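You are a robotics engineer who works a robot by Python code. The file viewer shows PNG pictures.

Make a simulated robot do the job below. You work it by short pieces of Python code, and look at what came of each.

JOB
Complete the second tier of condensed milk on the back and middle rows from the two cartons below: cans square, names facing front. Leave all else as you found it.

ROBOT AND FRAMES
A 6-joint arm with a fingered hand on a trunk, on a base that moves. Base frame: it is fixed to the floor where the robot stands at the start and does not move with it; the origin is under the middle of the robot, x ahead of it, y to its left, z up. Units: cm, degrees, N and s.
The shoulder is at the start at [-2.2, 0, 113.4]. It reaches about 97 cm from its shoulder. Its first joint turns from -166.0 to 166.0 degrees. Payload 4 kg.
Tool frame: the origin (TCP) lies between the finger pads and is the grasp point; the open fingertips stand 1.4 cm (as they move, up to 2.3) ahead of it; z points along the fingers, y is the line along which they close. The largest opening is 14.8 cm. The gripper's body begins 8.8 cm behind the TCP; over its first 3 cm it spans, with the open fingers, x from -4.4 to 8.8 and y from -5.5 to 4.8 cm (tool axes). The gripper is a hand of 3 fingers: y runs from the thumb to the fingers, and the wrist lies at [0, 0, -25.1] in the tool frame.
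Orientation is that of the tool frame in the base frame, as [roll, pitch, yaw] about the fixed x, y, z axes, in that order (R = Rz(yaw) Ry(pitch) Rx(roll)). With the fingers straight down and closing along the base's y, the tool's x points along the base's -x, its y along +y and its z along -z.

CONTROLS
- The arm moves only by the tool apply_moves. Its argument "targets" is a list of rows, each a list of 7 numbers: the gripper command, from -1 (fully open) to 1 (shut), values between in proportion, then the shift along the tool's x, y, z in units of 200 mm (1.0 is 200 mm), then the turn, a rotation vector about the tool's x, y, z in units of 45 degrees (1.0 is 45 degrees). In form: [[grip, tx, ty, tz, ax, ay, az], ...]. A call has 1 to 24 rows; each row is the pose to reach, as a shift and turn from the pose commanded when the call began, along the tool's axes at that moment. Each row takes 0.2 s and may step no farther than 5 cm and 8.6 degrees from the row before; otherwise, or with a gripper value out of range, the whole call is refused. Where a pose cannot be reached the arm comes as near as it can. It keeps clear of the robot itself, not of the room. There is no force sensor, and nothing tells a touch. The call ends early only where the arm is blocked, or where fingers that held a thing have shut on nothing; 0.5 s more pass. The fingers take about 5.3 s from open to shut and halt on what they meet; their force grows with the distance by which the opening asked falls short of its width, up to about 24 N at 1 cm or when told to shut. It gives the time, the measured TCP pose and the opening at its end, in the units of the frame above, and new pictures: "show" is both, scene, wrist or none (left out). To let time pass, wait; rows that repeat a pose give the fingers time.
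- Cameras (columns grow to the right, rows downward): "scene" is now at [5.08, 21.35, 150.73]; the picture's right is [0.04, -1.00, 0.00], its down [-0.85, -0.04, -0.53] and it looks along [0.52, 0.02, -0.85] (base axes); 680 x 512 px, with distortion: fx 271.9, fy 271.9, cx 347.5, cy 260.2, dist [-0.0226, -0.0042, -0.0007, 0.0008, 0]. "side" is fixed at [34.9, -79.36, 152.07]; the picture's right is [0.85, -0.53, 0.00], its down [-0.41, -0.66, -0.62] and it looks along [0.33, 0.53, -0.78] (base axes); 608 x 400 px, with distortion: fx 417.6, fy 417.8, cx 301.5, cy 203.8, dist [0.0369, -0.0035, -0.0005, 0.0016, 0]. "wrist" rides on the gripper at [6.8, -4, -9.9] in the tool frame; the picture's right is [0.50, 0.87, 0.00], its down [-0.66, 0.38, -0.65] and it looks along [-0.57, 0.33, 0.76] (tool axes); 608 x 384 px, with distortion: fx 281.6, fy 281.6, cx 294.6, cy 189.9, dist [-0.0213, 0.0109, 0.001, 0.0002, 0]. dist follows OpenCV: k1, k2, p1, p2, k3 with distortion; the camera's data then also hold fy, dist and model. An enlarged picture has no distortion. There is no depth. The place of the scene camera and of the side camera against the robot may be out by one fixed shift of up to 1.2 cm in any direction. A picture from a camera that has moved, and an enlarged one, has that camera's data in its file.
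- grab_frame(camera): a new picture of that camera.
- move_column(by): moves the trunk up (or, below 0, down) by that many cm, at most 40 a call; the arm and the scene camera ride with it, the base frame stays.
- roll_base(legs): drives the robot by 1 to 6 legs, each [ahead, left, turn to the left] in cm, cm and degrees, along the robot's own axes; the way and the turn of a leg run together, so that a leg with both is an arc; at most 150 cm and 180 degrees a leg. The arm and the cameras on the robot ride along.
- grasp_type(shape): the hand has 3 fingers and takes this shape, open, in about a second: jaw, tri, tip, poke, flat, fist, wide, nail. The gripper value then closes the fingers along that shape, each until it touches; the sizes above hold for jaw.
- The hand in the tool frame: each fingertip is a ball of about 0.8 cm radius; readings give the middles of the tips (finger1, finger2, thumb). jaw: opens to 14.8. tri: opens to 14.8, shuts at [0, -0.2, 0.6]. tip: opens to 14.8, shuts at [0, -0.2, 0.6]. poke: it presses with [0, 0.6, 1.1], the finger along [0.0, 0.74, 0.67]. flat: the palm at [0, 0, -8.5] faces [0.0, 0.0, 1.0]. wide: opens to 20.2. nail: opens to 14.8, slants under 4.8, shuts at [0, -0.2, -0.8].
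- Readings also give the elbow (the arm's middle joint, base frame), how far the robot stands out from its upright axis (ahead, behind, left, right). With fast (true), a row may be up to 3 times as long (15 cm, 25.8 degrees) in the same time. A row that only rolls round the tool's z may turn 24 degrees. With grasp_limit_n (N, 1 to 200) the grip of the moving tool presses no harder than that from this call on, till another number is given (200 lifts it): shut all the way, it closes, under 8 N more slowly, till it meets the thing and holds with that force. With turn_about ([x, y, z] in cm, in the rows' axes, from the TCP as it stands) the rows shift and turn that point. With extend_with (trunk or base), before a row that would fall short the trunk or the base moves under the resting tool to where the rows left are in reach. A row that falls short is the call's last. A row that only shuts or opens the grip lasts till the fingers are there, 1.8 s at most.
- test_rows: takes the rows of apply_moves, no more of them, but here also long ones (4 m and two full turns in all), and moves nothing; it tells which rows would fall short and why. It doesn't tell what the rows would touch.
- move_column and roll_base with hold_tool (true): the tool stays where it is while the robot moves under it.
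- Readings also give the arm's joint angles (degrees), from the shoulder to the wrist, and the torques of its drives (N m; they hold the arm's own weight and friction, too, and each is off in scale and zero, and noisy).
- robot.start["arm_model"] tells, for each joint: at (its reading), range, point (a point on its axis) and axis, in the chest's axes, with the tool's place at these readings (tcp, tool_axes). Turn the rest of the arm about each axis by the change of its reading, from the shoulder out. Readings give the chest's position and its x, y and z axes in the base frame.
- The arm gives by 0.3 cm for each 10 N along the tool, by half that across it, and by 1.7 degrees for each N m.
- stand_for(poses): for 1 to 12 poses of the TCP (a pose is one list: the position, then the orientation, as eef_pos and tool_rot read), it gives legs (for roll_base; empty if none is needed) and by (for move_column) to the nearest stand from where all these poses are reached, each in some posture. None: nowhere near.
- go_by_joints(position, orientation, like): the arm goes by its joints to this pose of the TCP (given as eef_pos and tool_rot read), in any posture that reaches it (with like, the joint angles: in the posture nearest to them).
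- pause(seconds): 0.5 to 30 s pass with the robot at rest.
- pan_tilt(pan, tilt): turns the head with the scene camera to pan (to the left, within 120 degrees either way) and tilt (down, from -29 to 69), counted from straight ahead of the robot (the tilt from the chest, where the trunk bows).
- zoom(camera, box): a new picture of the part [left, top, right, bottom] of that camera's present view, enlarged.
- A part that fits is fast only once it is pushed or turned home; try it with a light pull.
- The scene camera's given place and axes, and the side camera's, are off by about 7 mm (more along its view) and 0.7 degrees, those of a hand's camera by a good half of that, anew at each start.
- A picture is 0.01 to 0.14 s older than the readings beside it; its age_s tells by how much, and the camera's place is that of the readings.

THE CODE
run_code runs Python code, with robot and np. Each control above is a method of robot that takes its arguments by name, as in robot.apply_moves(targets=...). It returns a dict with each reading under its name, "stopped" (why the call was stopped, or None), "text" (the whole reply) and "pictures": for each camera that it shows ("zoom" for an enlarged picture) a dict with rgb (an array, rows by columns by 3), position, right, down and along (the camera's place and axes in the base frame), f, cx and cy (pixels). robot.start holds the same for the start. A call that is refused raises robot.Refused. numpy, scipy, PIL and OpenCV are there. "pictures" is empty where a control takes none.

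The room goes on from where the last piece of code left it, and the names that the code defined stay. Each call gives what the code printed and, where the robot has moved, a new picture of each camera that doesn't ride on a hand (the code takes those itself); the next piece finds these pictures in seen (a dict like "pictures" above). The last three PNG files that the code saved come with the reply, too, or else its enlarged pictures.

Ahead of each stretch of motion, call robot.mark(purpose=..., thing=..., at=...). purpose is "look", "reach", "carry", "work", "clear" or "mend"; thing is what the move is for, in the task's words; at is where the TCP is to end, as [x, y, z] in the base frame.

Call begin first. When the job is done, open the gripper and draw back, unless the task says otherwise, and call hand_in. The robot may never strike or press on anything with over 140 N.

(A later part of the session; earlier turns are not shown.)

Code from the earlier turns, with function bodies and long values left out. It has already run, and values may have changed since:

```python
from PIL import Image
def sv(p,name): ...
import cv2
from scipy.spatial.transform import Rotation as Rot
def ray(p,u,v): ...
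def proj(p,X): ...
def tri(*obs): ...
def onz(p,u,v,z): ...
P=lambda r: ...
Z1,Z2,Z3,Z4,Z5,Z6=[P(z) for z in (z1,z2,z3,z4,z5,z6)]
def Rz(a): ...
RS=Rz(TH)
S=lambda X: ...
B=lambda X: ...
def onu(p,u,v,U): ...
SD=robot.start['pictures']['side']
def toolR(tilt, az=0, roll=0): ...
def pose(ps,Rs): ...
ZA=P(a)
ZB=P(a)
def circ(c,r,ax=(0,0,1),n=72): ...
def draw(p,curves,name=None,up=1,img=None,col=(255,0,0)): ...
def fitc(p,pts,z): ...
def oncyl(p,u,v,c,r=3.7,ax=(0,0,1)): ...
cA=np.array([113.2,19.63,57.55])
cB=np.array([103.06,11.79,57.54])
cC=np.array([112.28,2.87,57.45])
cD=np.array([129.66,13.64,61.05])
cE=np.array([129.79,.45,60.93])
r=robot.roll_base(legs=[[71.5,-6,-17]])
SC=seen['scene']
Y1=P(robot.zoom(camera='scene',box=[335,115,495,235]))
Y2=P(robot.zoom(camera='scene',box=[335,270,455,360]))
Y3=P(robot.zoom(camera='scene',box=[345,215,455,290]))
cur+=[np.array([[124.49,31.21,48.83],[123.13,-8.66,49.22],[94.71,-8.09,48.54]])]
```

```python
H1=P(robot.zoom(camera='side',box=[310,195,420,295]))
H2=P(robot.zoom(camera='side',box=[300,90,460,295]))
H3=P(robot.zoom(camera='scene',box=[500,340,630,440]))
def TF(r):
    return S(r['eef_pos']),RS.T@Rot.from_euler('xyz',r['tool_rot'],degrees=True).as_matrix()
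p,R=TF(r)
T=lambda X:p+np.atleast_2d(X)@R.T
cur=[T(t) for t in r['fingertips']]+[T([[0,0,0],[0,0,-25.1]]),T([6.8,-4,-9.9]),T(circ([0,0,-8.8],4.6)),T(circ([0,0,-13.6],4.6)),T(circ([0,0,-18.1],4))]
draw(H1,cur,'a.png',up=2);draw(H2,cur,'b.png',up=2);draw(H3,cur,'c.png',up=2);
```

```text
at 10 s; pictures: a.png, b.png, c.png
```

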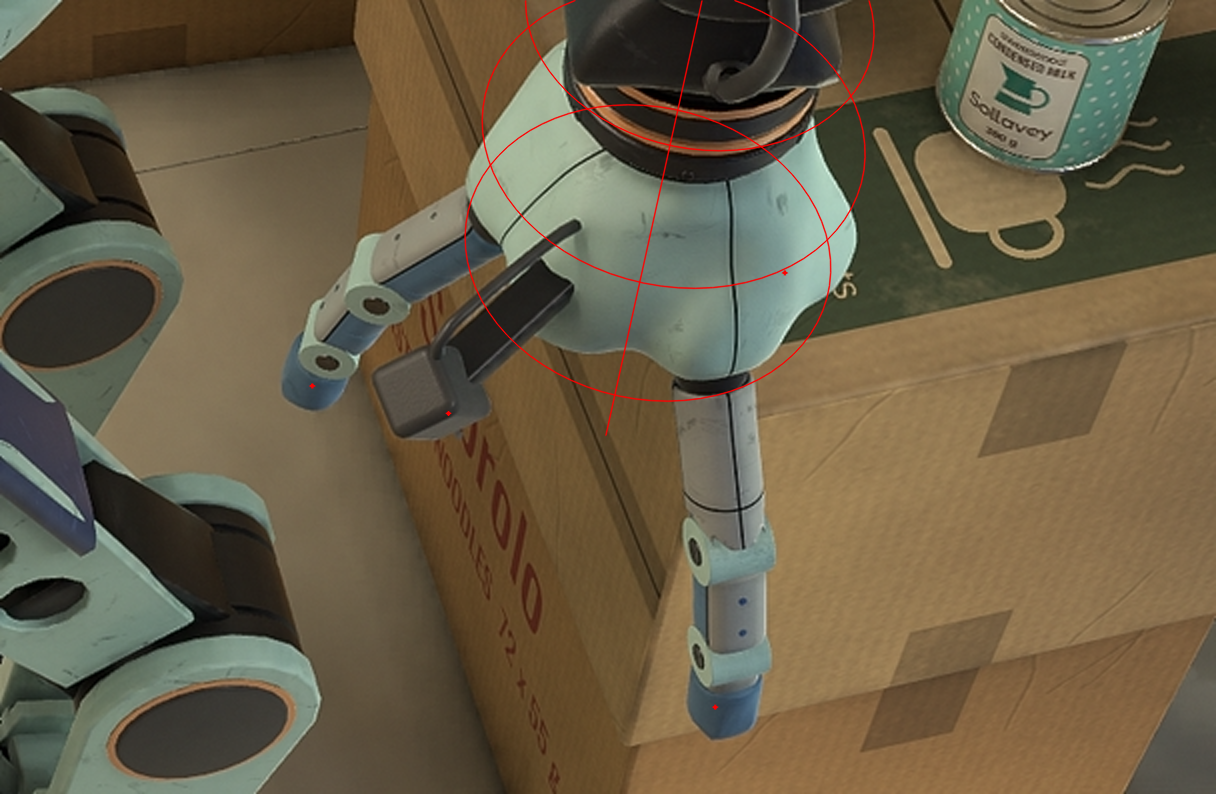

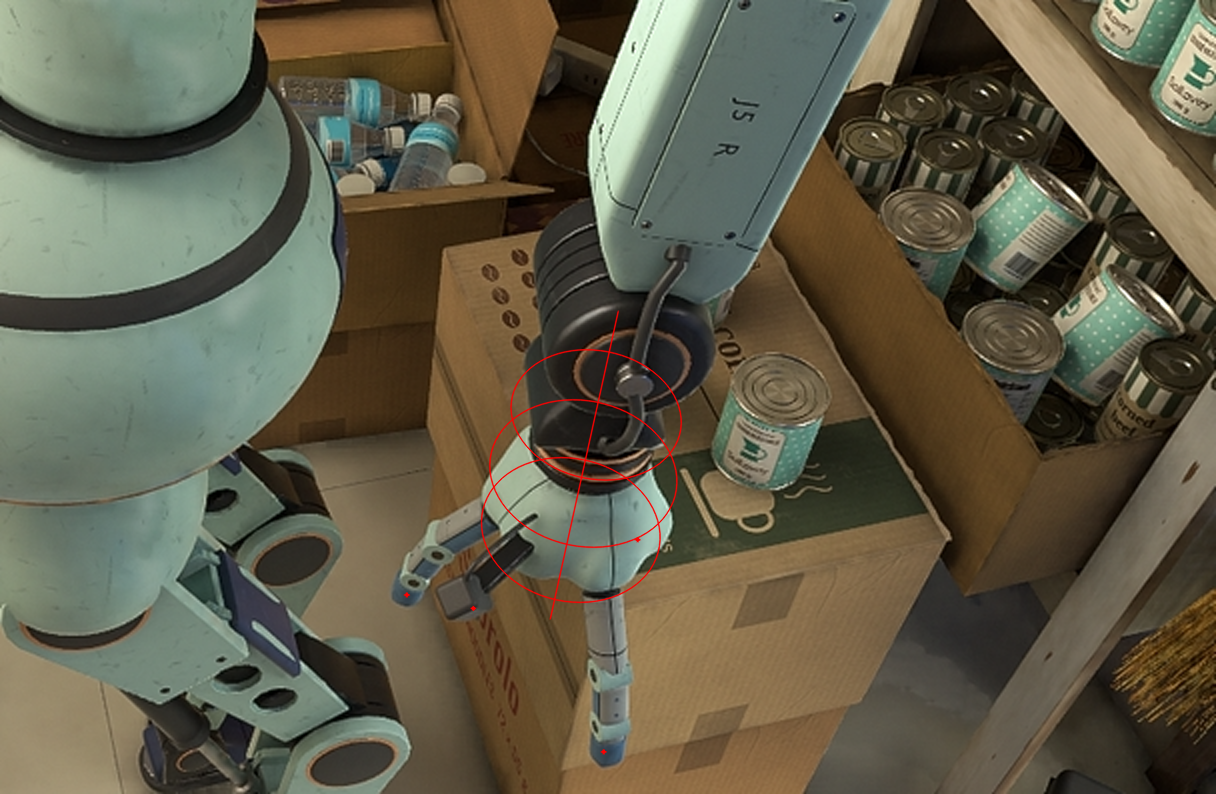

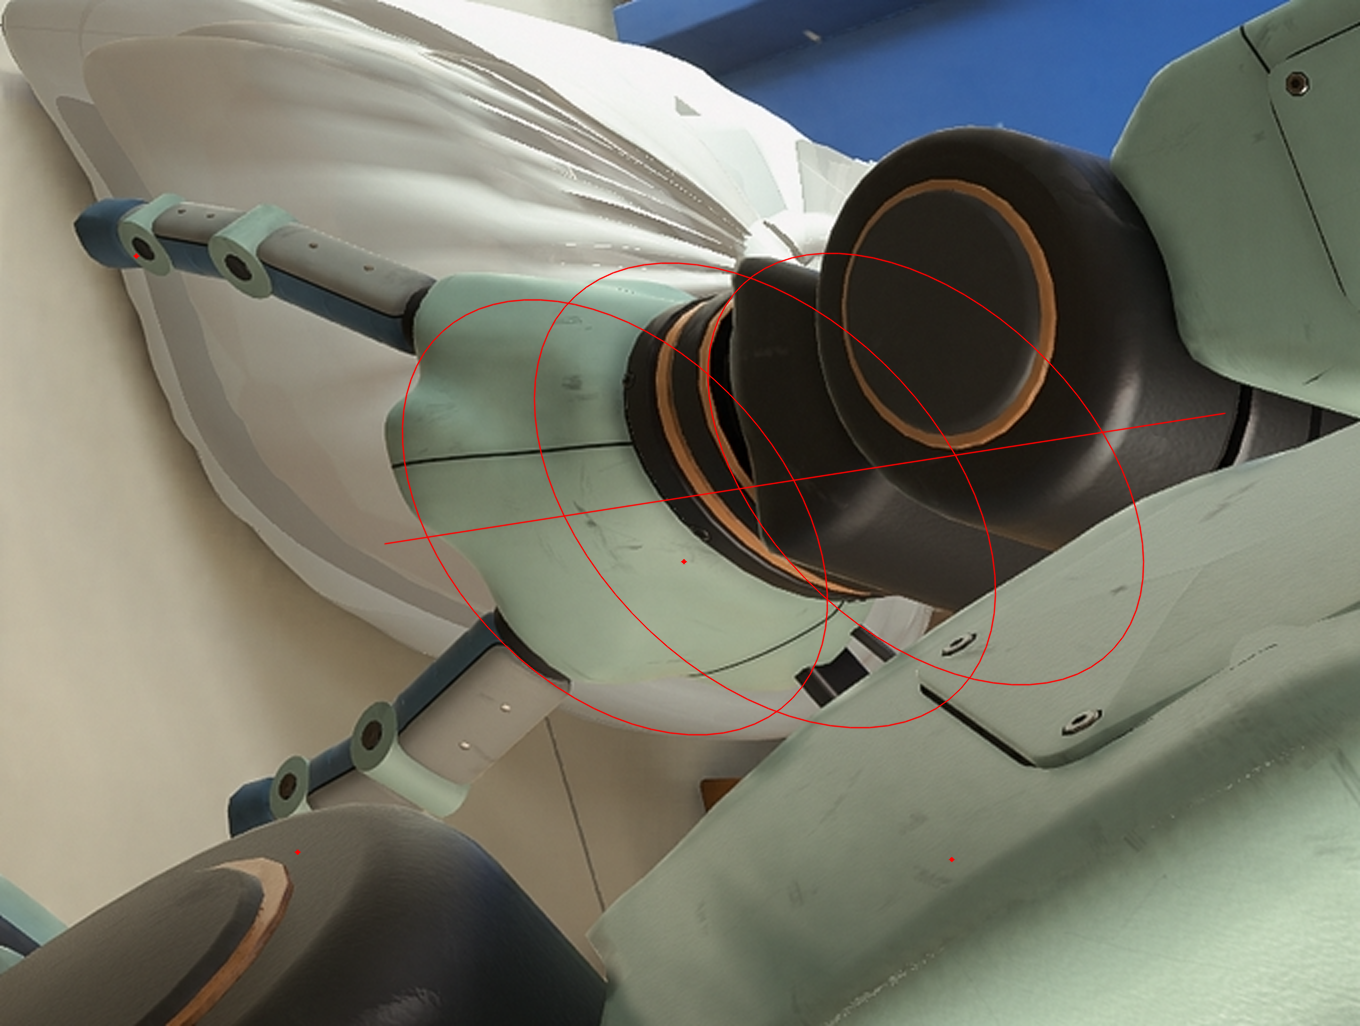

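```python
def onplane_tool(pic,u,v,n,d0,p,R):
    o,d=ray(pic,u,v);o=(S(o)-p)@R;d=S(d)@R;n=np.asarray(n,float)
    return o+d*(d0-o@n)/(d@n)
for q in [(377,306),(327,362)]: print('thumb',onplane_tool(H1,q[0]/2,q[1]/2,[1,0,0],0.95,p,R))
for q in [(490,230),(312,386)]: print('thumb',onplane_tool(H1,q[0]/2,q[1]/2,[1,0,0],0,p,R))
W0=robot.start['pictures']['wrist'];p0,R0=TF(robot.start)
for q in [(78,160),(93,86)]: print('w thumb',onplane_tool(W0,*q,[1,0,0],0.95,p0,R0))
for q in [(526,160),(506,89)]: 
    X=onplane_tool(W0,*q,[.5,-.866,0],0.9,p0,R0);print('w f1',X,np.hypot(X[0],X[1]))
for q in [(296,268),(297,286),(298,330)]: print(ray(W0,*q)[1])
print(proj(W0,B(p0+np.array(robot.start['fingertips'])@R0.T)))
AM=robot.start['arm_model']
JI=[0,1,3,4,5,6]
def chest(r):
    return S(r['chest position']),RS.T@np.array(r['chest axes']).T
CH=chest(r)
_ax=np.array(AM['axis']);_pt=np.array(AM['point']);_at=np.array(AM['at']);_rg=np.array(AM['range'])
def rodr(a,t):
    a=a/np.linalg.norm(a);K=np.array([[0,-a[2],a[1]],[a[2],0,-a[0]],[-a[1],a[0],0]]);return np.eye(3)+np.sin(t)*K+(1-np.cos(t))*K@K
def fk(q,ch=None):
    ch=ch or CH
    Rm=ch[1].copy();t=ch[0].copy();pts=[];axs=[]
    for j in JI:
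        pts.append(Rm@_pt[j]+t);axs.append(Rm@_ax[j])
        Rj=rodr(_ax[j],np.radians(q[j]-_at[j]));t=t+Rm@(_pt[j]-Rj@_pt[j]);Rm=Rm@Rj
    return Rm@np.array(AM['tcp'])+t,Rm@np.array(AM['tool_axes']).T,np.array(pts),np.array(axs)
def ik(p,R,q0,ch=None,it=60):
    q=np.array(q0,float)
    for k in range(it):
        pp,RR,pts,axs=fk(q,ch)
        e=np.r_[p-pp,25*Rot.from_matrix(R@RR.T).as_rotvec()]
        if np.linalg.norm(e)<0.01:break
        J=np.r_[np.cross(axs,pp-pts).T,25*axs.T]
        dq=np.degrees(J.T@np.linalg.solve(J@J.T+0.3*np.eye(6),e));m=np.abs(dq).max()
        if m>15:dq*=15/m
        q[JI]+=dq;q[3]=max(q[3],2)
    return q,np.linalg.norm(e)
pp,RR,pts,axs=fk(r['joint angles']);print(pp,p);print(pts);print(axs)
w=pts[4];a5=axs[4];a4=axs[3]
cur=[circ(w+s*a5,3.5,a5) for s in(-4,4)]+[circ(w-s*a4,4,a4) for s in (5,12,20)]+[T(circ([0,0,-15],3.2))]
draw(H2,cur,'b.png',up=2);
```

```text
thumb [ 0.95 14.16 13.23]
thumb [ 0.95 17.98 22.09]
thumb [0.   8.78 2.15]
thumb [ 0.   21.54 29.26]
w thumb [ 0.95 -6.42 -4.56]
w thumb [ 0.95 -7.62 -1.48]
w f1 [ 6.26  2.58 -4.71] 6.7698009529215595
w f1 [ 7.19  3.11 -1.82] 7.840186587218133
[ 0.72  0.42 -0.55]
[ 0.74  0.44 -0.5 ]
[ 0.79  0.47 -0.38]
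[[481.49  79.  ]
 [294.45 268.02]
 [104.24  78.9 ]]
[ 82.3  -21.89  74.8 ] [ 82.41 -22.01  74.93]
[[ 64.51   4.56  96.71]
 [ 66.57   4.57 113.33]
 [ 85.51 -20.16 134.45]
 [ 85.88 -22.88 123.08]
 [ 82.35 -21.89  99.87]
 [ 82.33 -21.89  92.87]]
[[-0.12 -0.   -0.99]
 [ 0.83  0.55 -0.1 ]
 [ 0.83  0.55 -0.1 ]
 [-0.15  0.04 -0.99]
 [ 0.26  0.96  0.  ]
 [-0.    0.   -1.  ]]
at 10 s; pictures: b.png
```

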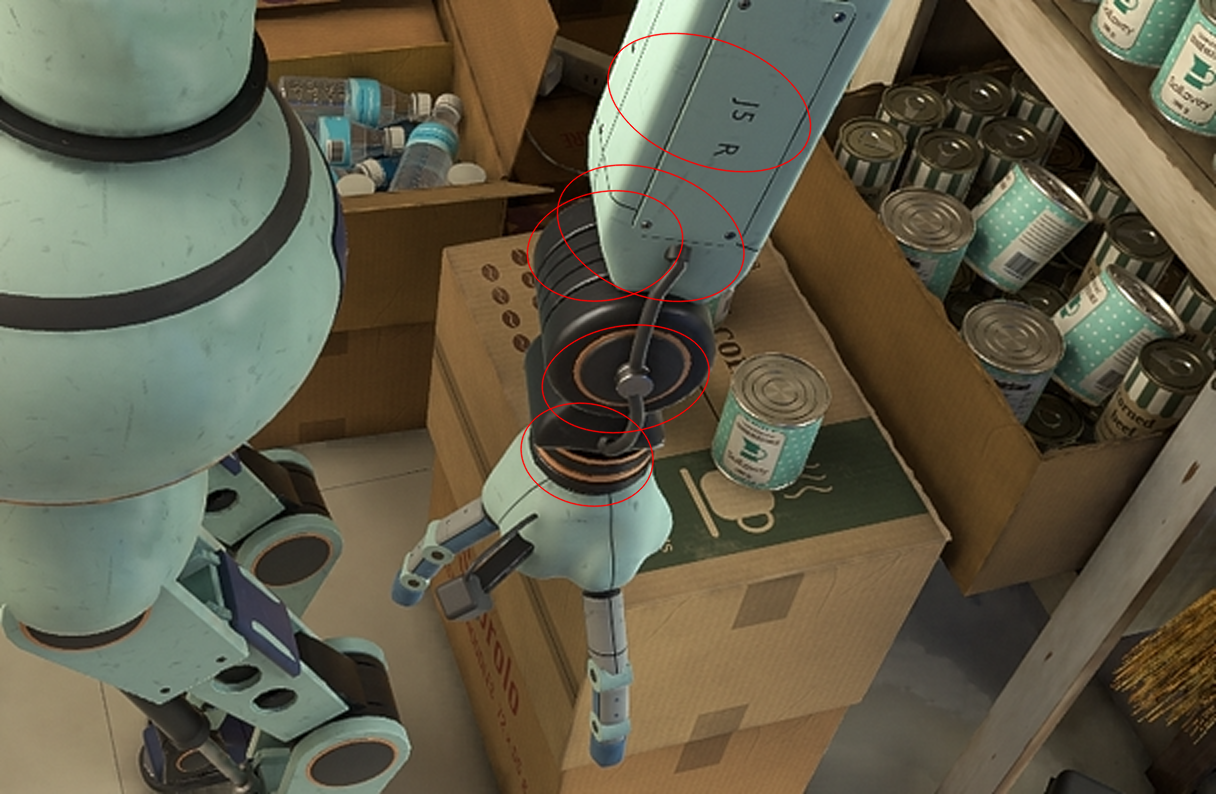

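```python
from scipy.optimize import least_squares, minimize
from scipy.ndimage import map_coordinates, gaussian_filter
def rimfit(pic,c,r=3.7,ax=(0,0,1),rng=0.9):
    # image shift of projected rim that best matches edges; returns pixel of the centre
    im=np.asarray(pic['rgb']).astype(float)
    g=[gaussian_filter(im[...,k],0.8) for k in range(3)]
    q=proj(pic,B(circ(c,r,ax,120)))[:-1];c0=proj(pic,B(c))[0]
    tn=np.roll(q,-1,0)-np.roll(q,1,0);nn=np.c_[tn[:,1],-tn[:,0]];nn/=np.linalg.norm(nn,axis=1)[:,None]
    sc=np.linalg.norm(q-c0,axis=1).max()/r
    def score(D):
        D=np.atleast_2d(D);a=q[None]+D[:,None]+nn[None];b=a-2*nn[None]
        e=sum((map_coordinates(x,[a[...,1],a[...,0]],order=1,mode='nearest')-map_coordinates(x,[b[...,1],b[...,0]],order=1,mode='nearest'))**2 for x in g)
        return (e**0.25).mean(1)
    s=np.arange(-rng*sc,rng*sc,1.0);D=np.array([(a,b) for a in s for b in s]);v=score(D);d=D[v.argmax()]
    s=np.arange(-1,1.01,.2);D=d+np.array([(a,b) for a in s for b in s]);v=score(D);d=D[v.argmax()]
    return c0+d,q+d
pts0=dict(A=cA,B=cB,C=cC,D=cD,E=cE,f1=[141.08,27.53,85.75],f2=[141.25,20.16,85.54],f3=[141.11,12.47,85.51],f4=[141.23,4.71,85.33],f5=[141.09,-2.9,85.25],
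 m1=[149,27.86,85.63],m2=[149.12,20.28,85.49],m3=[148.97,12.46,85.41],m4=[149.41,5.09,85.34],m5=[149,-3.1,85.3],m6=[149,-10.9,85.2],b6=[156.8,-10.9,85.2],
 t1=[156.54,27.28,93.7],t2=[156.52,19.94,93.69],t3=[156.45,12.08,93.7],t4=[156.7,4.5,93.6],t5=[156.5,-3.2,93.5])
OBS=[];ims={}
for nm,pic,cam,keys in [('ZA',ZA,'scene','A B C'),('Z2',Z2,'scene','D E'),('ZB',ZB,'side','A B C'),('Z6',Z6,'side','D E'),('Y2',Y2,'scene','A B C'),('Y3',Y3,'scene','D E'),
   ('Z1',Z1,'scene','f1 f2 f3 f4 f5 m1 m2 m3 m4 m5 m6 b6 t1 t2 t3 t4 t5'),('Y1',Y1,'scene','f1 f2 f3 f4 f5 m1 m2 m3 m4 m5 m6 b6 t1 t2 t3 t4 t5'),('Z4',Z4,'side','f1 f2 f3 f4 f5 m1 m2 m3 m4 t1 t2 t3')]:
    im=np.asarray(pic['rgb']).astype(np.uint8).copy()
    for k in keys.split():
        c,q=rimfit(pic,np.array(pts0[k],float));OBS.append((k,cam,pic,c))
        cv2.polylines(im,[(q*16).astype(np.int32)],True,(255,0,0),1,cv2.LINE_AA,4)
    ims[nm]=im
def sheet(L,name,cols=2):
    h=max(x.shape[0] for x in L);w=max(x.shape[1] for x in L);rows=(len(L)+cols-1)//cols
    o=np.zeros((h*rows,w*cols,3),np.uint8)
    for i,x in enumerate(L):o[i//cols*h:i//cols*h+x.shape[0],i%cols*w:i%cols*w+x.shape[1]]=x
    Image.fromarray(o).save(name)
sheet([ims[k] for k in ('Z1','Y1','Z4','Z2')],'a.png');sheet([ims[k] for k in ('ZA','ZB','Y2','Y3','Z6')],'b.png')
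```

```text
at 10 s; pictures: a.png, b.png
```

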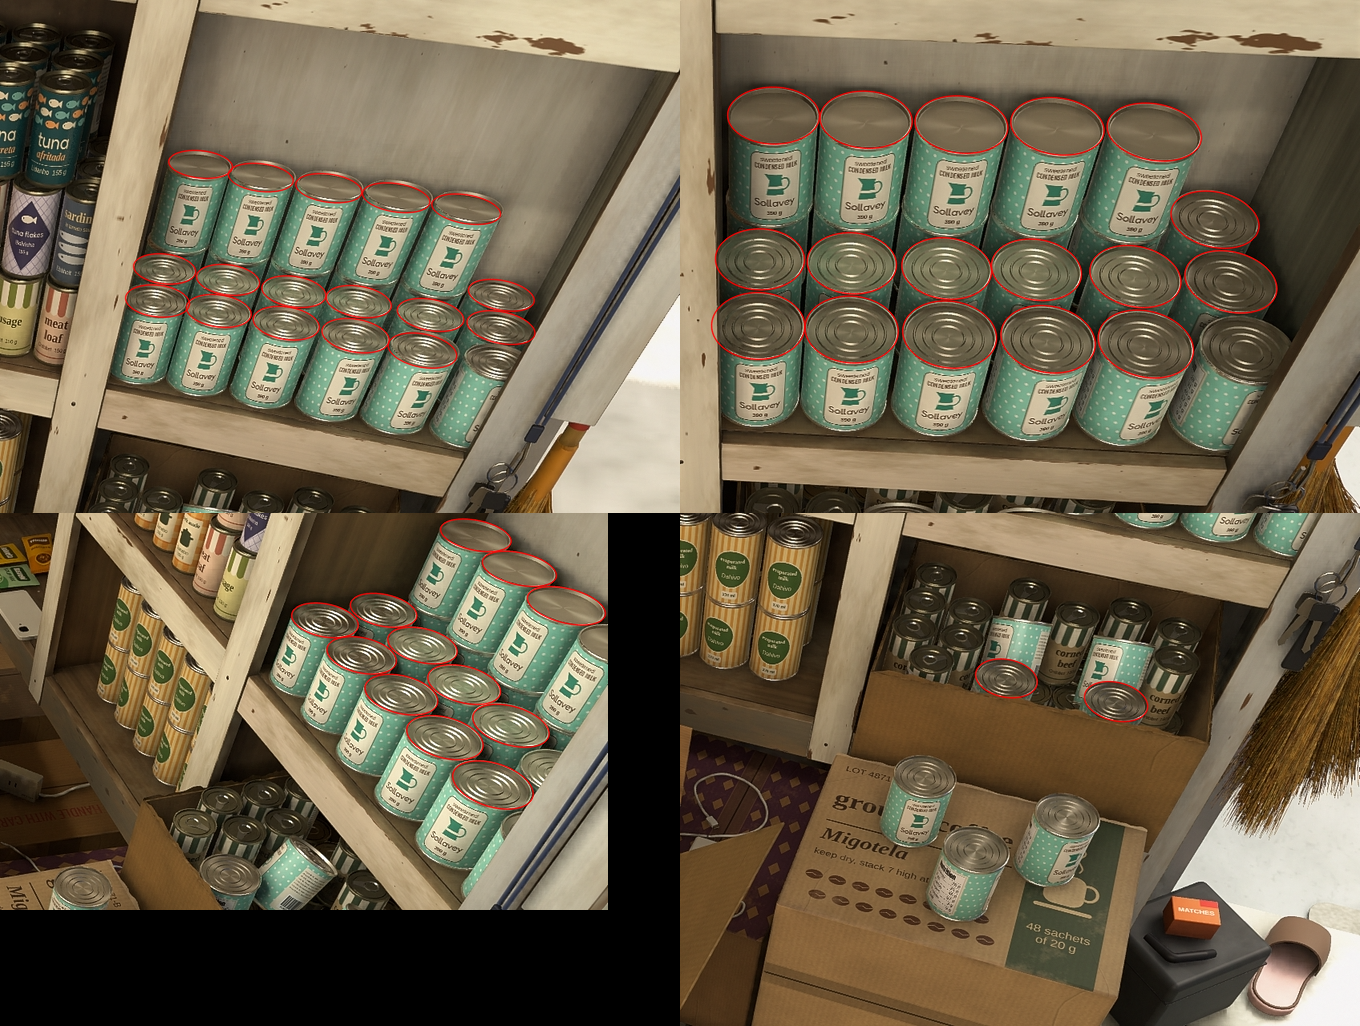

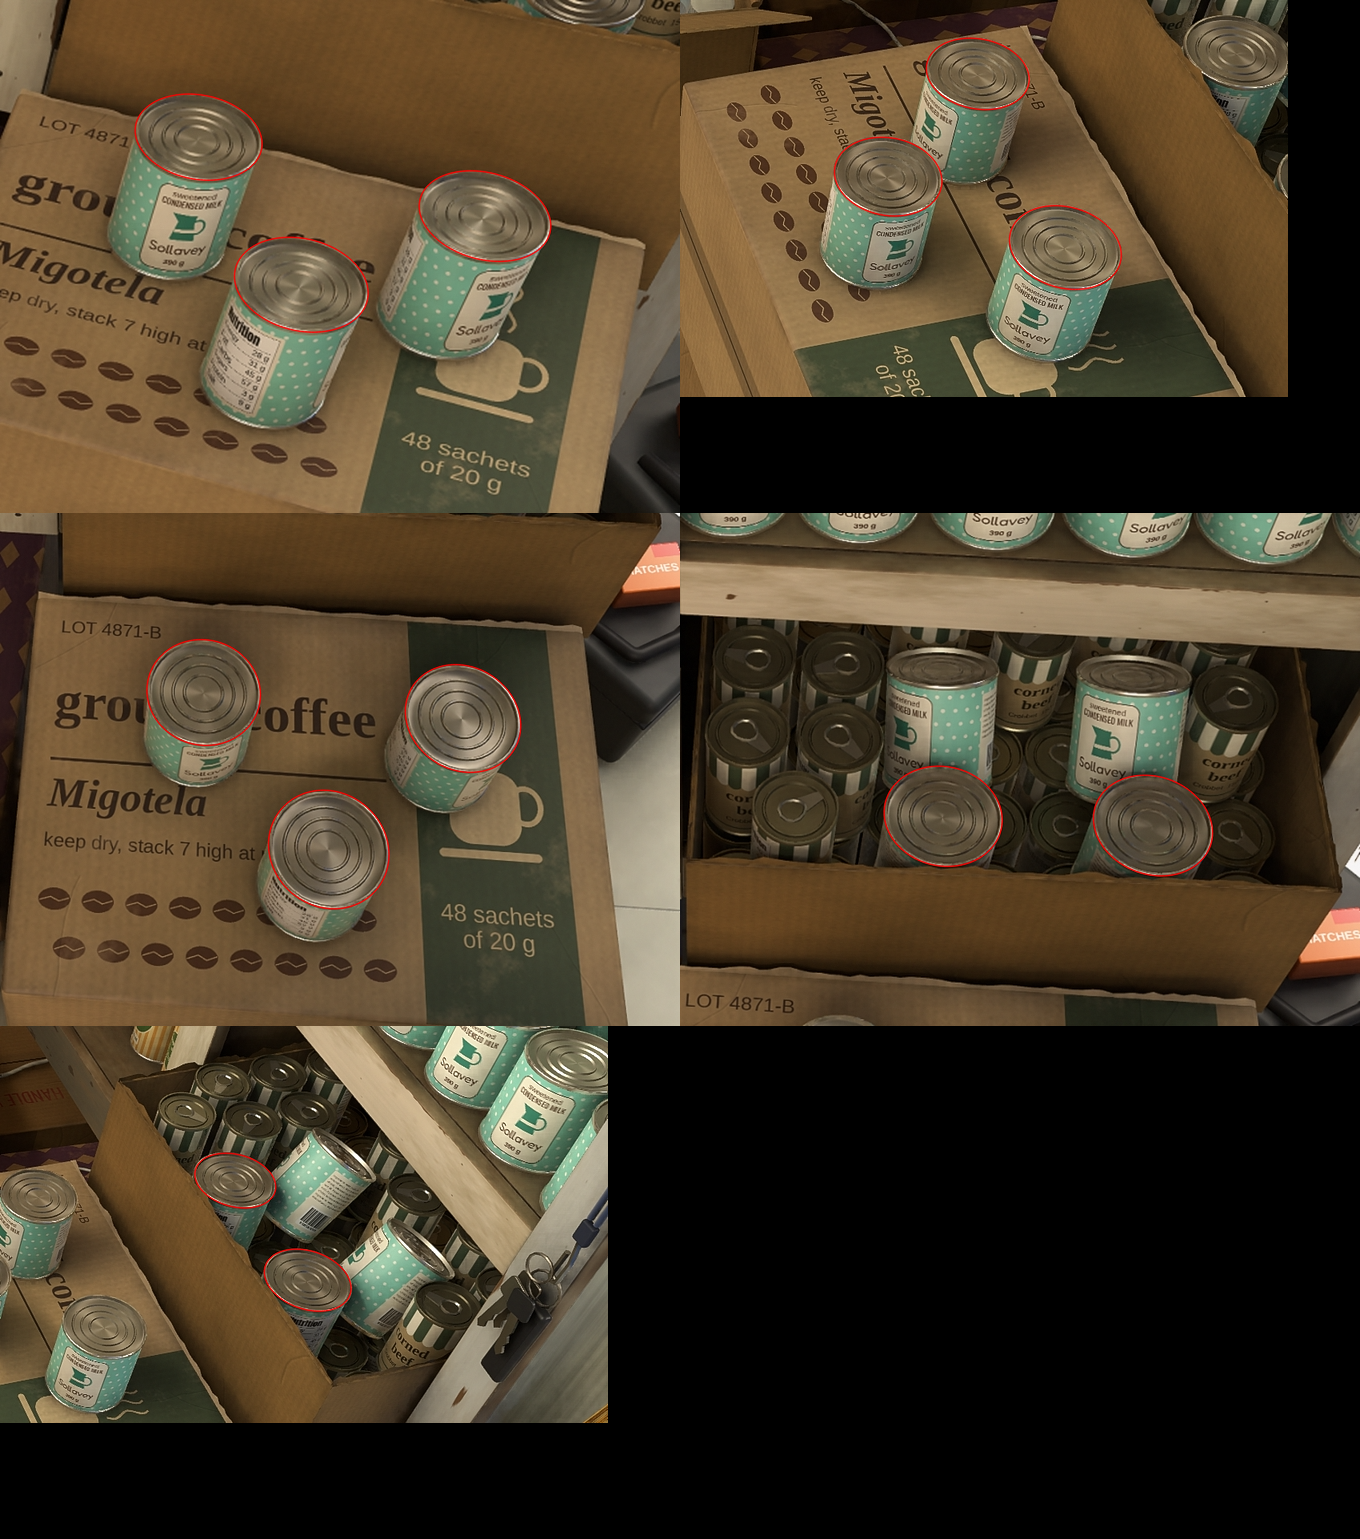

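```python
CAL={'scene':np.zeros(6),'side':np.zeros(6),'wrist':np.zeros(6)}
def corr(pic,cam,x=None):
    x=CAL[cam] if x is None else x
    raw=pic.get('raw',pic)
    M=np.c_[raw['right'],raw['down'],raw['along']]
    M2=M@Rot.from_rotvec(np.radians(x[3:])).as_matrix()
    o=dict(raw);o.update(position=np.asarray(raw['position'])+M@x[:3],right=M2[:,0],down=M2[:,1],along=M2[:,2],raw=raw,cam=cam);return o
tips=p+np.array(r['fingertips'])@R.T
tips0=p0+np.array(robot.start['fingertips'])@R0.T
KN=[('side',H1,tips[2],(314/2,379/2),.15),('side',H1,tips[0],(724/2,706/2),.15),('scene',H3,tips[1],(110/2,233/2),.15),('scene',H3,tips[2],(264/2,818/2),.25),('scene',Z5,tips0[1],(166,181),.15)]
def bundle():
    keys=list(pts0);cams=list(CAL)
    def res(x):
        C={c:x[6*i:6*i+6] for i,c in enumerate(cams)};X={k:x[18+3*i:21+3*i] for i,k in enumerate(keys)};o=[]
        cache={}
        for k,cam,pic,c in OBS:
            pc=cache.setdefault(id(pic),None) or corr(pic,cam,C[cam]);cache[id(pic)]=pc
            dist=(B(X[k])-pc['position'])@pc['along']
            o+=list((proj(pc,B(X[k]))[0]-c)*dist/pic['f']/0.05)
        for cam,pic,Xk,c,s in KN:
            pc=corr(pic,cam,C[cam]);dist=(B(Xk)-pc['position'])@pc['along']
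            o+=list((proj(pc,B(Xk))[0]-c)*dist/pic['f']/s)
        for c in cams:o+=list(C[c]/np.array([.8,.8,1,.5,.5,.5])/(0.4 if c=='wrist' else 1))
        for g in (['A','B','C'],[k for k in keys if k[0] in 'fmb'],[k for k in keys if k[0]=='t']):
            z=np.array([X[k][2] for k in g]);o+=list((z-z.mean())/0.02)
        return np.array(o)
    x0=np.r_[np.concatenate([CAL[c] for c in cams]),np.concatenate([np.array(pts0[k],float) for k in keys])]
    s=least_squares(res,x0,loss='soft_l1')
    for i,c in enumerate(cams):CAL[c]=s.x[6*i:6*i+6]
    for i,k in enumerate(keys):pts0[k]=s.x[18+3*i:21+3*i]
    n=2*len(OBS);print('rms',np.sqrt((s.fun[:n]**2).mean())*.05,'known',s.fun[n:n+2*len(KN)]);print(CAL)
bundle()
for k,v in pts0.items():print(k,v)
```

```text
rms 0.07516964849235608 known [ 66.62  52.87 -78.42 -63.05   0.36   0.09  41.72 -30.07  -1.49   0.77]
{'scene': array([ 0.16,  0.61, -0.11,  0.04,  0.24, -0.07]), 'side': array([ 0.25,  0.91,  1.25,  0.09,  0.13, -0.27]), 'wrist': array([ 0., -0., -0., -0., -0.,  0.])}
A [113.11  18.73  57.46]
B [103.08  10.99  57.45]
C [112.1    1.96  57.46]
D [129.27  12.69  61.18]
E [129.12  -0.36  61.36]
f1 [140.63  26.72  85.53]
f2 [140.73  19.46  85.53]
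f3 [140.58  11.75  85.54]
f4 [140.47   4.02  85.54]
f5 [140.38  -3.63  85.52]
m1 [148.45  27.03  85.53]
m2 [148.39  19.42  85.53]
m3 [148.19  11.65  85.54]
m4 [148.41   4.21  85.53]
m5 [148.12  -3.88  85.54]
m6 [147.93 -11.64  85.54]
b6 [155.59 -11.64  85.54]
t1 [156.    26.47  93.59]
t2 [155.91  19.1   93.57]
t3 [155.7   11.49  93.57]
t4 [155.8    3.84  93.57]
t5 [155.51  -3.8   93.57]
at 10 s; pictures: none, as the robot has not moved
```

```python
KN=[('side',H1,tips[0],(314/2,379/2),.15),('side',H1,tips[2],(724/2,706/2),.15),('scene',H3,tips[1],(110/2,233/2),.15),('scene',H3,tips[0],(264/2,818/2),.25),('scene',Z5,tips0[1],(166,181),.15)]
bundle()
for k,v in pts0.items():print(k,v)
def C_(pic,cam):return corr(pic,cam)
def tS(*obs):
    X,e=tri(*obs);return S(X),round(float(e),2)
z1,y1,z4,z2,z3,z6,y3=C_(Z1,'scene'),C_(Y1,'scene'),C_(Z4,'side'),C_(Z2,'scene'),C_(Z3,'side'),C_(Z6,'side'),C_(Y3,'scene')
print('board bot left',tS((z1,97,428),(z4,238,200),(y1,43,480)))
print('board top left',tS((z1,105,389),(y1,43,443)))
print('upper lo left',tS((z1,199,13),(y1,36,33)))
print('board bot right',tS((z1,440,497),(y1,526,505)))
print('board top right',tS((z1,464,457),(y1,545,471)))
print('chip',tS((z1,560,46),(y1,604,42)))
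print('wall dot',tS((z1,233,104),(y1,205.5,62.5)))
Y4=P(robot.zoom(camera='scene',box=[430,60,600,290]));
Y5=P(robot.zoom(camera='side',box=[440,125,530,205]));
Y6=P(robot.zoom(camera='side',box=[480,60,608,320]));
```

```text
rms 0.07624690856140608 known [-0.38  0.3  -0.87  0.01  0.62 -0.69  0.65 -0.29 -1.23 -0.02]
{'scene': array([-0.11,  0.56, -0.73,  0.06,  0.15, -0.09]), 'side': array([-0.34,  0.36,  0.96,  0.08,  0.22, -0.23]), 'wrist': array([-0.,  0.,  0.,  0., -0.,  0.])}
A [112.9   19.12  57.89]
B [102.84  11.37  57.89]
C [111.88   2.34  57.9 ]
D [129.11  13.09  61.59]
E [128.96   0.02  61.77]
f1 [140.49  27.13  85.99]
f2 [140.58  19.85  85.99]
f3 [140.43  12.13  85.99]
f4 [140.31   4.39  86.  ]
f5 [140.22  -3.26  85.98]
m1 [148.33  27.44  85.99]
m2 [148.27  19.82  85.99]
m3 [148.06  12.03  86.  ]
m4 [148.28   4.59  85.99]
m5 [147.98  -3.51  86.  ]
m6 [147.78 -11.27  86.  ]
b6 [155.45 -11.26  86.  ]
t1 [155.9   26.89  94.06]
t2 [155.8   19.5   94.04]
t3 [155.59  11.88  94.04]
t4 [155.68   4.22  94.04]
t5 [155.37  -3.44  94.04]
board bot left (array([135.61,  29.88,  72.45]), 0.12)
board top left (array([135.24,  29.97,  77.68]), 0.12)
upper lo left (array([135.49,  30.03, 113.11]), 0.08)
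board bot right (array([134.45, -11.52,  73.1 ]), 0.09)
board top right (array([134.06, -11.41,  78.26]), 0.13)
chip (array([134.7 ,  -1.49, 114.17]), 0.03)
wall dot (array([144.12,  22.09, 105.03]), 2.86)
at 10 s; pictures: 027_zoom.png, 028_zoom.png, 029_zoom.png
```

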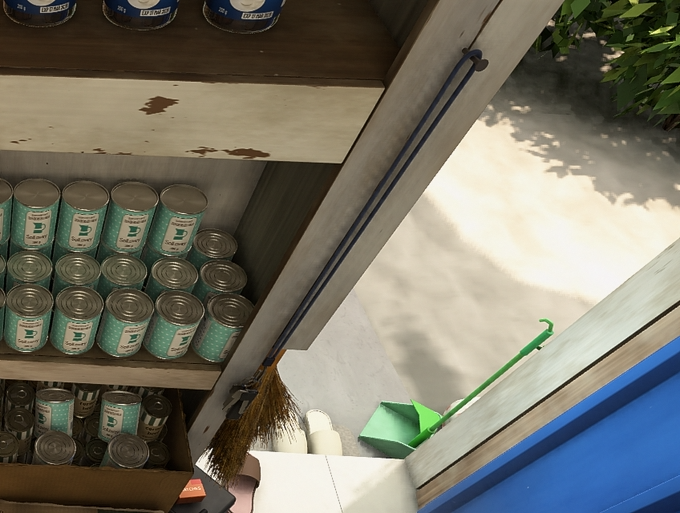

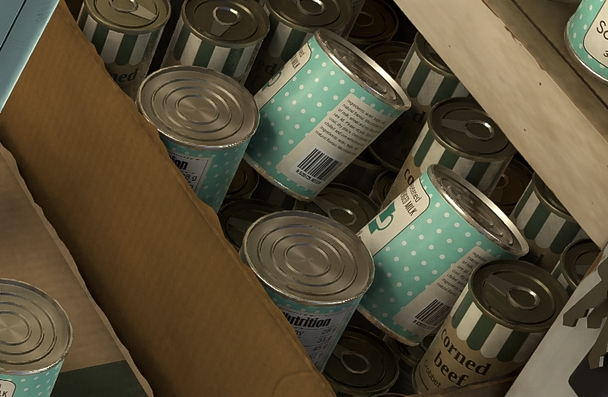

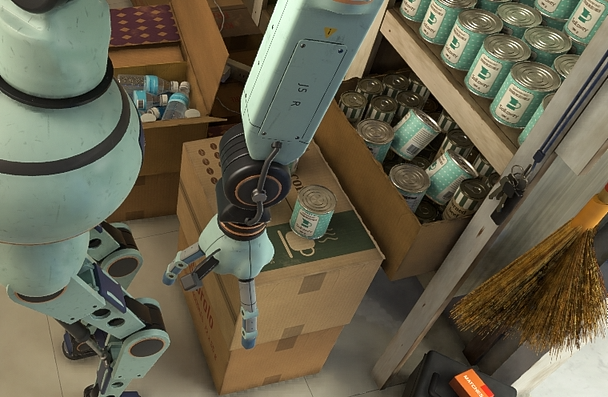

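```python
def Z(cam,box):return corr(P(robot.zoom(camera=cam,box=[int(round(b)) for b in box])),cam)
def vline(*obs):
    A=[];b=[]
    for pic,u,v in obs:
        o,d=ray(pic,u,v);o=S(o);d=S(d);n=np.array([-d[1],d[0]]);n/=np.linalg.norm(n);A.append(n);b.append(n@o[:2])
    return np.linalg.lstsq(np.array(A),np.array(b),rcond=None)[0]
print('back right corner',vline((y1,637,58),(y1,574,197),(z1,648,72),(z1,533,280)))
for U in (159.5,161,163): print(onu(y1,637,58,U),onu(z1,648,72,U))
print('post inner rear edge',onu(y1,680,205,136.4),onu(y1,560,428,136.4),'front',onu(y1,680,237,134.4),onu(y1,545,471,134.4))
def onv(p,u,v,V):
    o,r=ray(p,u,v);o=S(o);r=S(r);return o+r*(V-o[1])/r[1]
for V in (31.2,32,33):print('back left',onv(z4,486,5,V),onv(z4,268,160,V))
K1=Z('scene',[415,135,485,190]);K2=Z('side',[520,0,608,70]);K3=Z('side',[400,175,445,222])
```

```text
back right corner [156.33 -14.09]
[159.5  -15.54  98.15] [159.5  -14.96 106.35]
[161.   -16.26  97.24] [161.   -15.3  105.94]
[163.   -17.22  96.02] [163.   -15.75 105.38]
post inner rear edge [136.4  -11.48 102.41] [136.4  -11.94  80.82] front [134.4  -11.43 101.52] [134.4  -11.5   77.79]
back left [160.81  31.2   93.36] [139.02  31.2   76.69]
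back left [161.68  32.    92.88] [139.71  32.    76.08]
back left [162.76  33.    92.28] [140.57  33.    75.3 ]
at 10 s; pictures: 030_zoom.png, 031_zoom.png, 032_zoom.png
```

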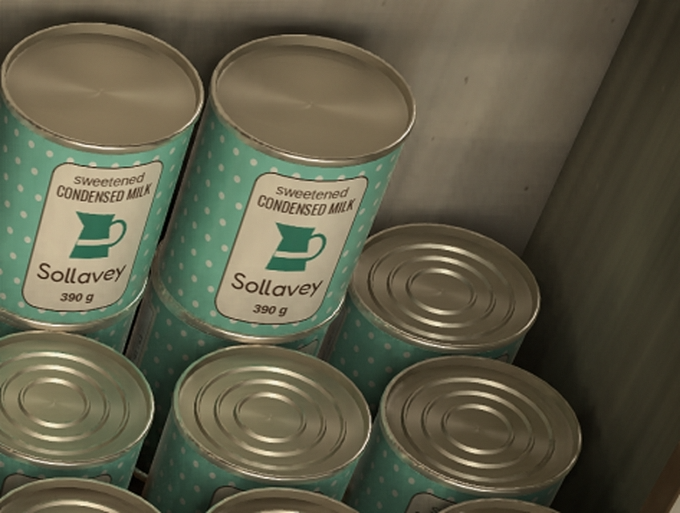

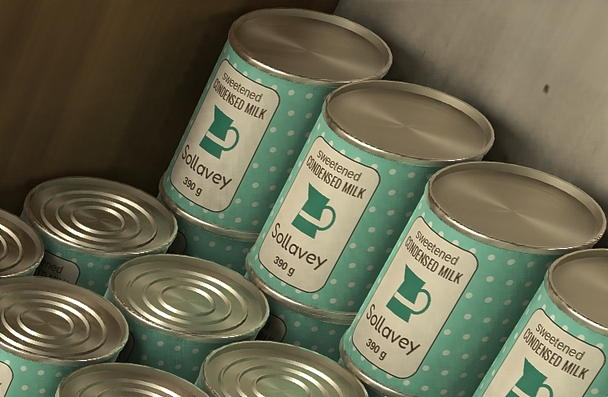

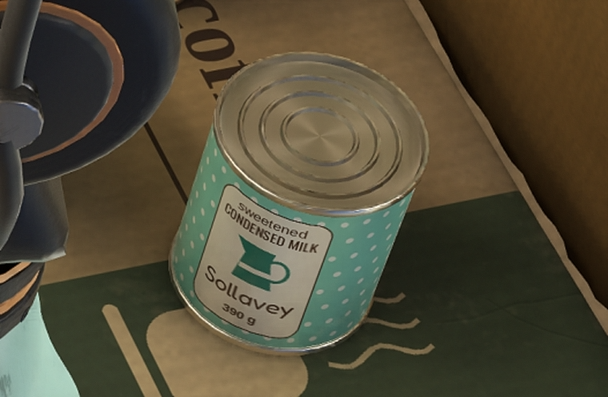

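```python
za,zb,y2=C_(ZA,'scene'),C_(ZB,'side'),C_(Y2,'scene')
print(tS((zb,142,311),(y2,380,458)),tS((zb,56,112),(y2,68,435)),tS((zb,91,95),(y2,54,385),(za,22,348)),tS((za,419,388),(y2,441,339),(zb,273,254)))
c=pts0['C']
cur=[circ(c,3.7),circ(c-[0,0,8.0],3.7),circ(c-[0,0,8.4],3.4)]
im=draw(K3,cur,up=2)
sheet([im[400:,300:900],draw(K3,[],up=2)[400:,300:900]],'a.png')
def frame(ax):
    ax=np.asarray(ax,float);ax=ax/np.linalg.norm(ax);e1=np.array([1.,0,0]);e1=e1-ax*(e1@ax);e1/=np.linalg.norm(e1);return e1,np.cross(ax,e1),ax
def unwrap(pic,c,ax=(0,0,1),r=3.63,a0=0,a1=360,k=3):
    e1,e2,ax=frame(ax)
    a=np.radians(np.arange(a0,a1,1/k));h=np.arange(-0.3,8.6,r*np.pi/180/k)
    n=np.outer(np.cos(a),e1)+np.outer(np.sin(a),e2)
    X=np.asarray(c)+r*n[None]-h[:,None,None]*ax
    q=proj(pic,B(X.reshape(-1,3))).reshape(len(h),len(a),2).astype(np.float32)
    im=cv2.remap(np.asarray(pic['rgb']).astype(np.uint8),q[...,0],q[...,1],cv2.INTER_CUBIC)
    vis=((S(pic['position'])-X)*n[None]).sum(-1)>0;im[~vis]=0
    im=np.vstack([im,np.full((18,im.shape[1],3),255,np.uint8)])
    for t in range(int(np.ceil(a0/10))*10,a1,10):
        x=int((t-a0)*k);cv2.line(im,(x,len(h)-(14 if t%30==0 else 6)),(x,len(h)+3),(255,0,0),1)
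        if t%30==0:cv2.putText(im,str(t),(x-12,len(h)+15),0,0.4,(0,0,0),1,cv2.LINE_AA)
    return im
y5=C_(Y5,'side')
sheet([unwrap(pp,pts0[k],a0=90) for pp,k in [(za,'A'),(zb,'B'),(za,'B'),(K3,'C'),(y5,'D'),(y5,'E'),(K1,'t5')]],'b.png',1)
```

```text
(array([97.55,  7.06, 49.9 ]), 0.05) (array([98.06, 27.2 , 49.78]), 0.03) (array([100.73,  26.96,  50.6 ]), 1.66) (array([103.79,   3.89,  54.7 ]), 2.47)
at 10 s; pictures: a.png
```

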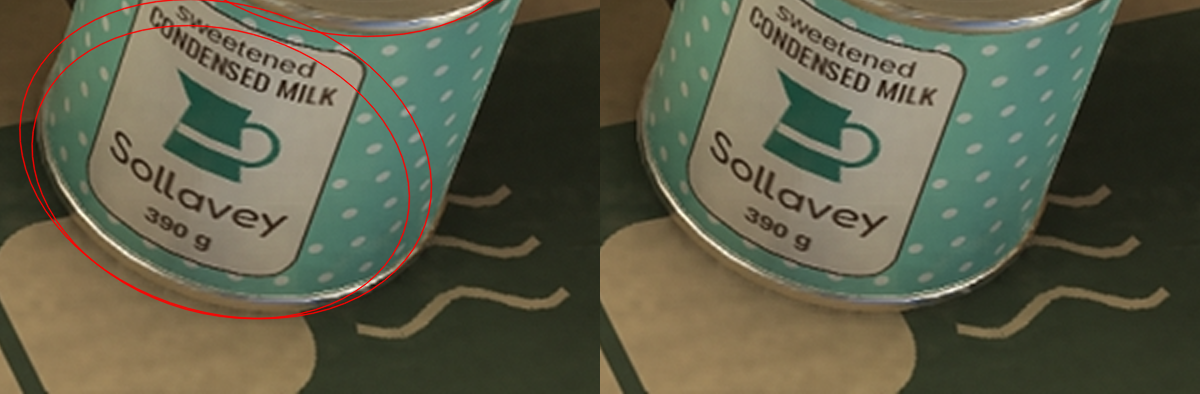

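```python
L=[unwrap(pp,pts0[k],a0=90,k=2) for pp,k in [(za,'A'),(y2,'A'),(zb,'B'),(za,'B'),(K3,'C'),(y5,'D'),(y5,'E'),(K1,'t5')]]
print([x.shape for x in L])
sheet(L,'u1.png',2)
```

```text
[(299, 540, 3), (299, 540, 3), (299, 540, 3), (299, 540, 3), (299, 540, 3), (299, 540, 3), (299, 540, 3), (299, 540, 3)]
at 10 s; pictures: u1.png
```

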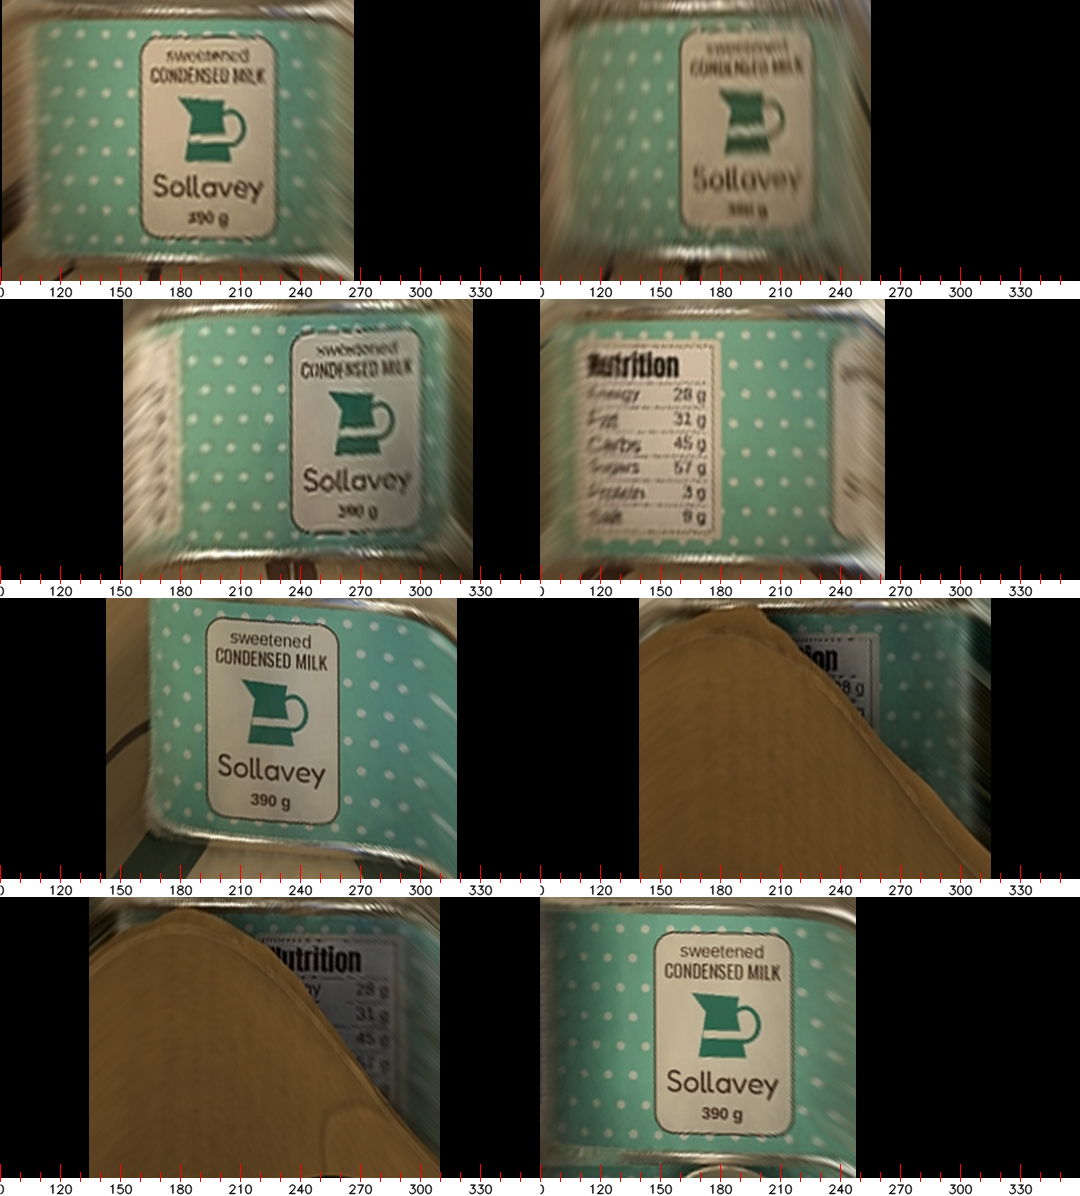

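```python
for k,pa,pb in [('C',zb,K3),('D',z6,y5),('E',z6,y5)]:
    print(k,[S(onz(pp,*rimfit(pp,pts0[k])[0],pts0[k][2])) for pp in (pa,pb)])
for k in 'ABC': pts0[k+'0']=pts0[k].copy()
OBS=[((k+'0') if (k in('A','B','C') and (pic is ZA or pic is ZB)) else k,cam,pic,c) for k,cam,pic,c in OBS]
OBS.append(('C','side',K3['raw'],rimfit(K3,pts0['C'])[0]))
for k in ('t1','t2','t3','m1','m2'):OBS.append((k,'side',K2['raw'],rimfit(K2,pts0[k],rng=.4)[0]))
def bundle():
    keys=list(pts0);cams=list(CAL)
    def res(x):
        C={c:x[6*i:6*i+6] for i,c in enumerate(cams)};X={k:x[18+3*i:21+3*i] for i,k in enumerate(keys)};o=[]
        cache={}
        for k,cam,pic,c in OBS:
            pc=cache.get(id(pic)) or corr(pic,cam,C[cam]);cache[id(pic)]=pc
            dist=(B(X[k])-pc['position'])@pc['along']
            o+=list((proj(pc,B(X[k]))[0]-c)*dist/pic['f']/0.05)
        for cam,pic,Xk,c,s in KN:
            pc=corr(pic,cam,C[cam]);dist=(B(Xk)-pc['position'])@pc['along']
            o+=list((proj(pc,B(Xk))[0]-c)*dist/pic['f']/s)
        for c in cams:o+=list(C[c]/np.array([.8,.8,1,.5,.5,.5])/(0.4 if c=='wrist' else 1))
        for g in (['A','B','C','A0','B0','C0'],[k for k in keys if k[0] in 'fmb'],[k for k in keys if k[0]=='t']):
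            z=np.array([X[k][2] for k in g]);o+=list((z-z.mean())/0.02)
        return np.array(o)
    x0=np.r_[np.concatenate([CAL[c] for c in cams]),np.concatenate([np.array(pts0[k],float) for k in keys])]
    s=least_squares(res,x0,loss='soft_l1')
    for i,c in enumerate(cams):CAL[c]=s.x[6*i:6*i+6]
    for i,k in enumerate(keys):pts0[k]=s.x[18+3*i:21+3*i]
    n=2*len(OBS);print('rms',np.sqrt((s.fun[:n]**2).mean())*.05,'known',s.fun[n:n+2*len(KN)]);print(CAL)
bundle()
for k,v in pts0.items():print(k,v)
z1,y1,z4,z2,z3,z6,y3,y5,y2=C_(Z1,'scene'),C_(Y1,'scene'),C_(Z4,'side'),C_(Z2,'scene'),C_(Z3,'side'),C_(Z6,'side'),C_(Y3,'scene'),C_(Y5,'side'),C_(Y2,'scene')
print('board bot left',tS((z1,97,428),(z4,238,200),(y1,43,480)))
print('upper lo left',tS((z1,199,13),(y1,36,33)))
print('board bot right',tS((z1,440,497),(y1,526,505)))
print('board top right',tS((z1,464,457),(y1,545,471)))
print('F top',tS((y3,262,155),(y5,363,71)),'G top',tS((y3,454,162),(y5,478,212)))
```

```text
C [array([111.69,   2.4 ,  57.9 ]), array([112.24,   2.47,  57.9 ])]
D [array([129.16,  13.19,  61.59]), array([129.18,  13.18,  61.59])]
E [array([129.05,   0.04,  61.77]), array([129.06,   0.  ,  61.77])]
rms 0.0687369734366303 known [ 0.26  0.33 -0.47 -0.19  0.48 -0.4   0.67  0.16 -1.37  0.27]
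{'scene': array([ 0.  ,  0.72, -0.41,  0.12,  0.21, -0.13]), 'side': array([-0.08,  0.25,  0.68,  0.04, -0.  , -0.12]), 'wrist': array([-0.,  0., -0.,  0.,  0.,  0.])}
A [112.85  18.96  58.12]
B [102.87  11.21  58.12]
C [111.92   2.26  58.12]
D [128.87  12.94  61.7 ]
E [128.76  -0.08  61.85]
f1 [140.3   27.01  85.98]
f2 [140.38  19.7   85.98]
f3 [140.24  12.01  85.99]
f4 [140.14   4.29  85.99]
f5 [140.06  -3.34  85.97]
m1 [148.08  27.26  85.98]
m2 [148.03  19.66  85.98]
m3 [147.84  11.9   85.99]
m4 [148.08   4.47  85.99]
m5 [147.8   -3.6   85.99]
m6 [147.61 -11.34  85.99]
b6 [155.28 -11.34  85.99]
t1 [155.58  26.71  94.06]
t2 [155.51  19.35  94.04]
t3 [155.32  11.75  94.04]
t4 [155.4    4.13  94.04]
t5 [155.11  -3.49  94.04]
A0 [112.53  18.93  58.12]
B0 [102.51  11.24  58.11]
C0 [111.51   2.21  58.12]
board bot left (array([135.33,  29.68,  72.55]), 0.09)
upper lo left (array([135.19,  29.86, 113.03]), 0.06)
board bot right (array([134.39, -11.63,  73.07]), 0.08)
board top right (array([133.99, -11.51,  78.22]), 0.14)
F top (array([139.96,  12.75,  62.22]), 0.02) G top (array([140.01,   0.19,  62.25]), 0.05)
at 10 s; pictures: none, as the robot has not moved
```

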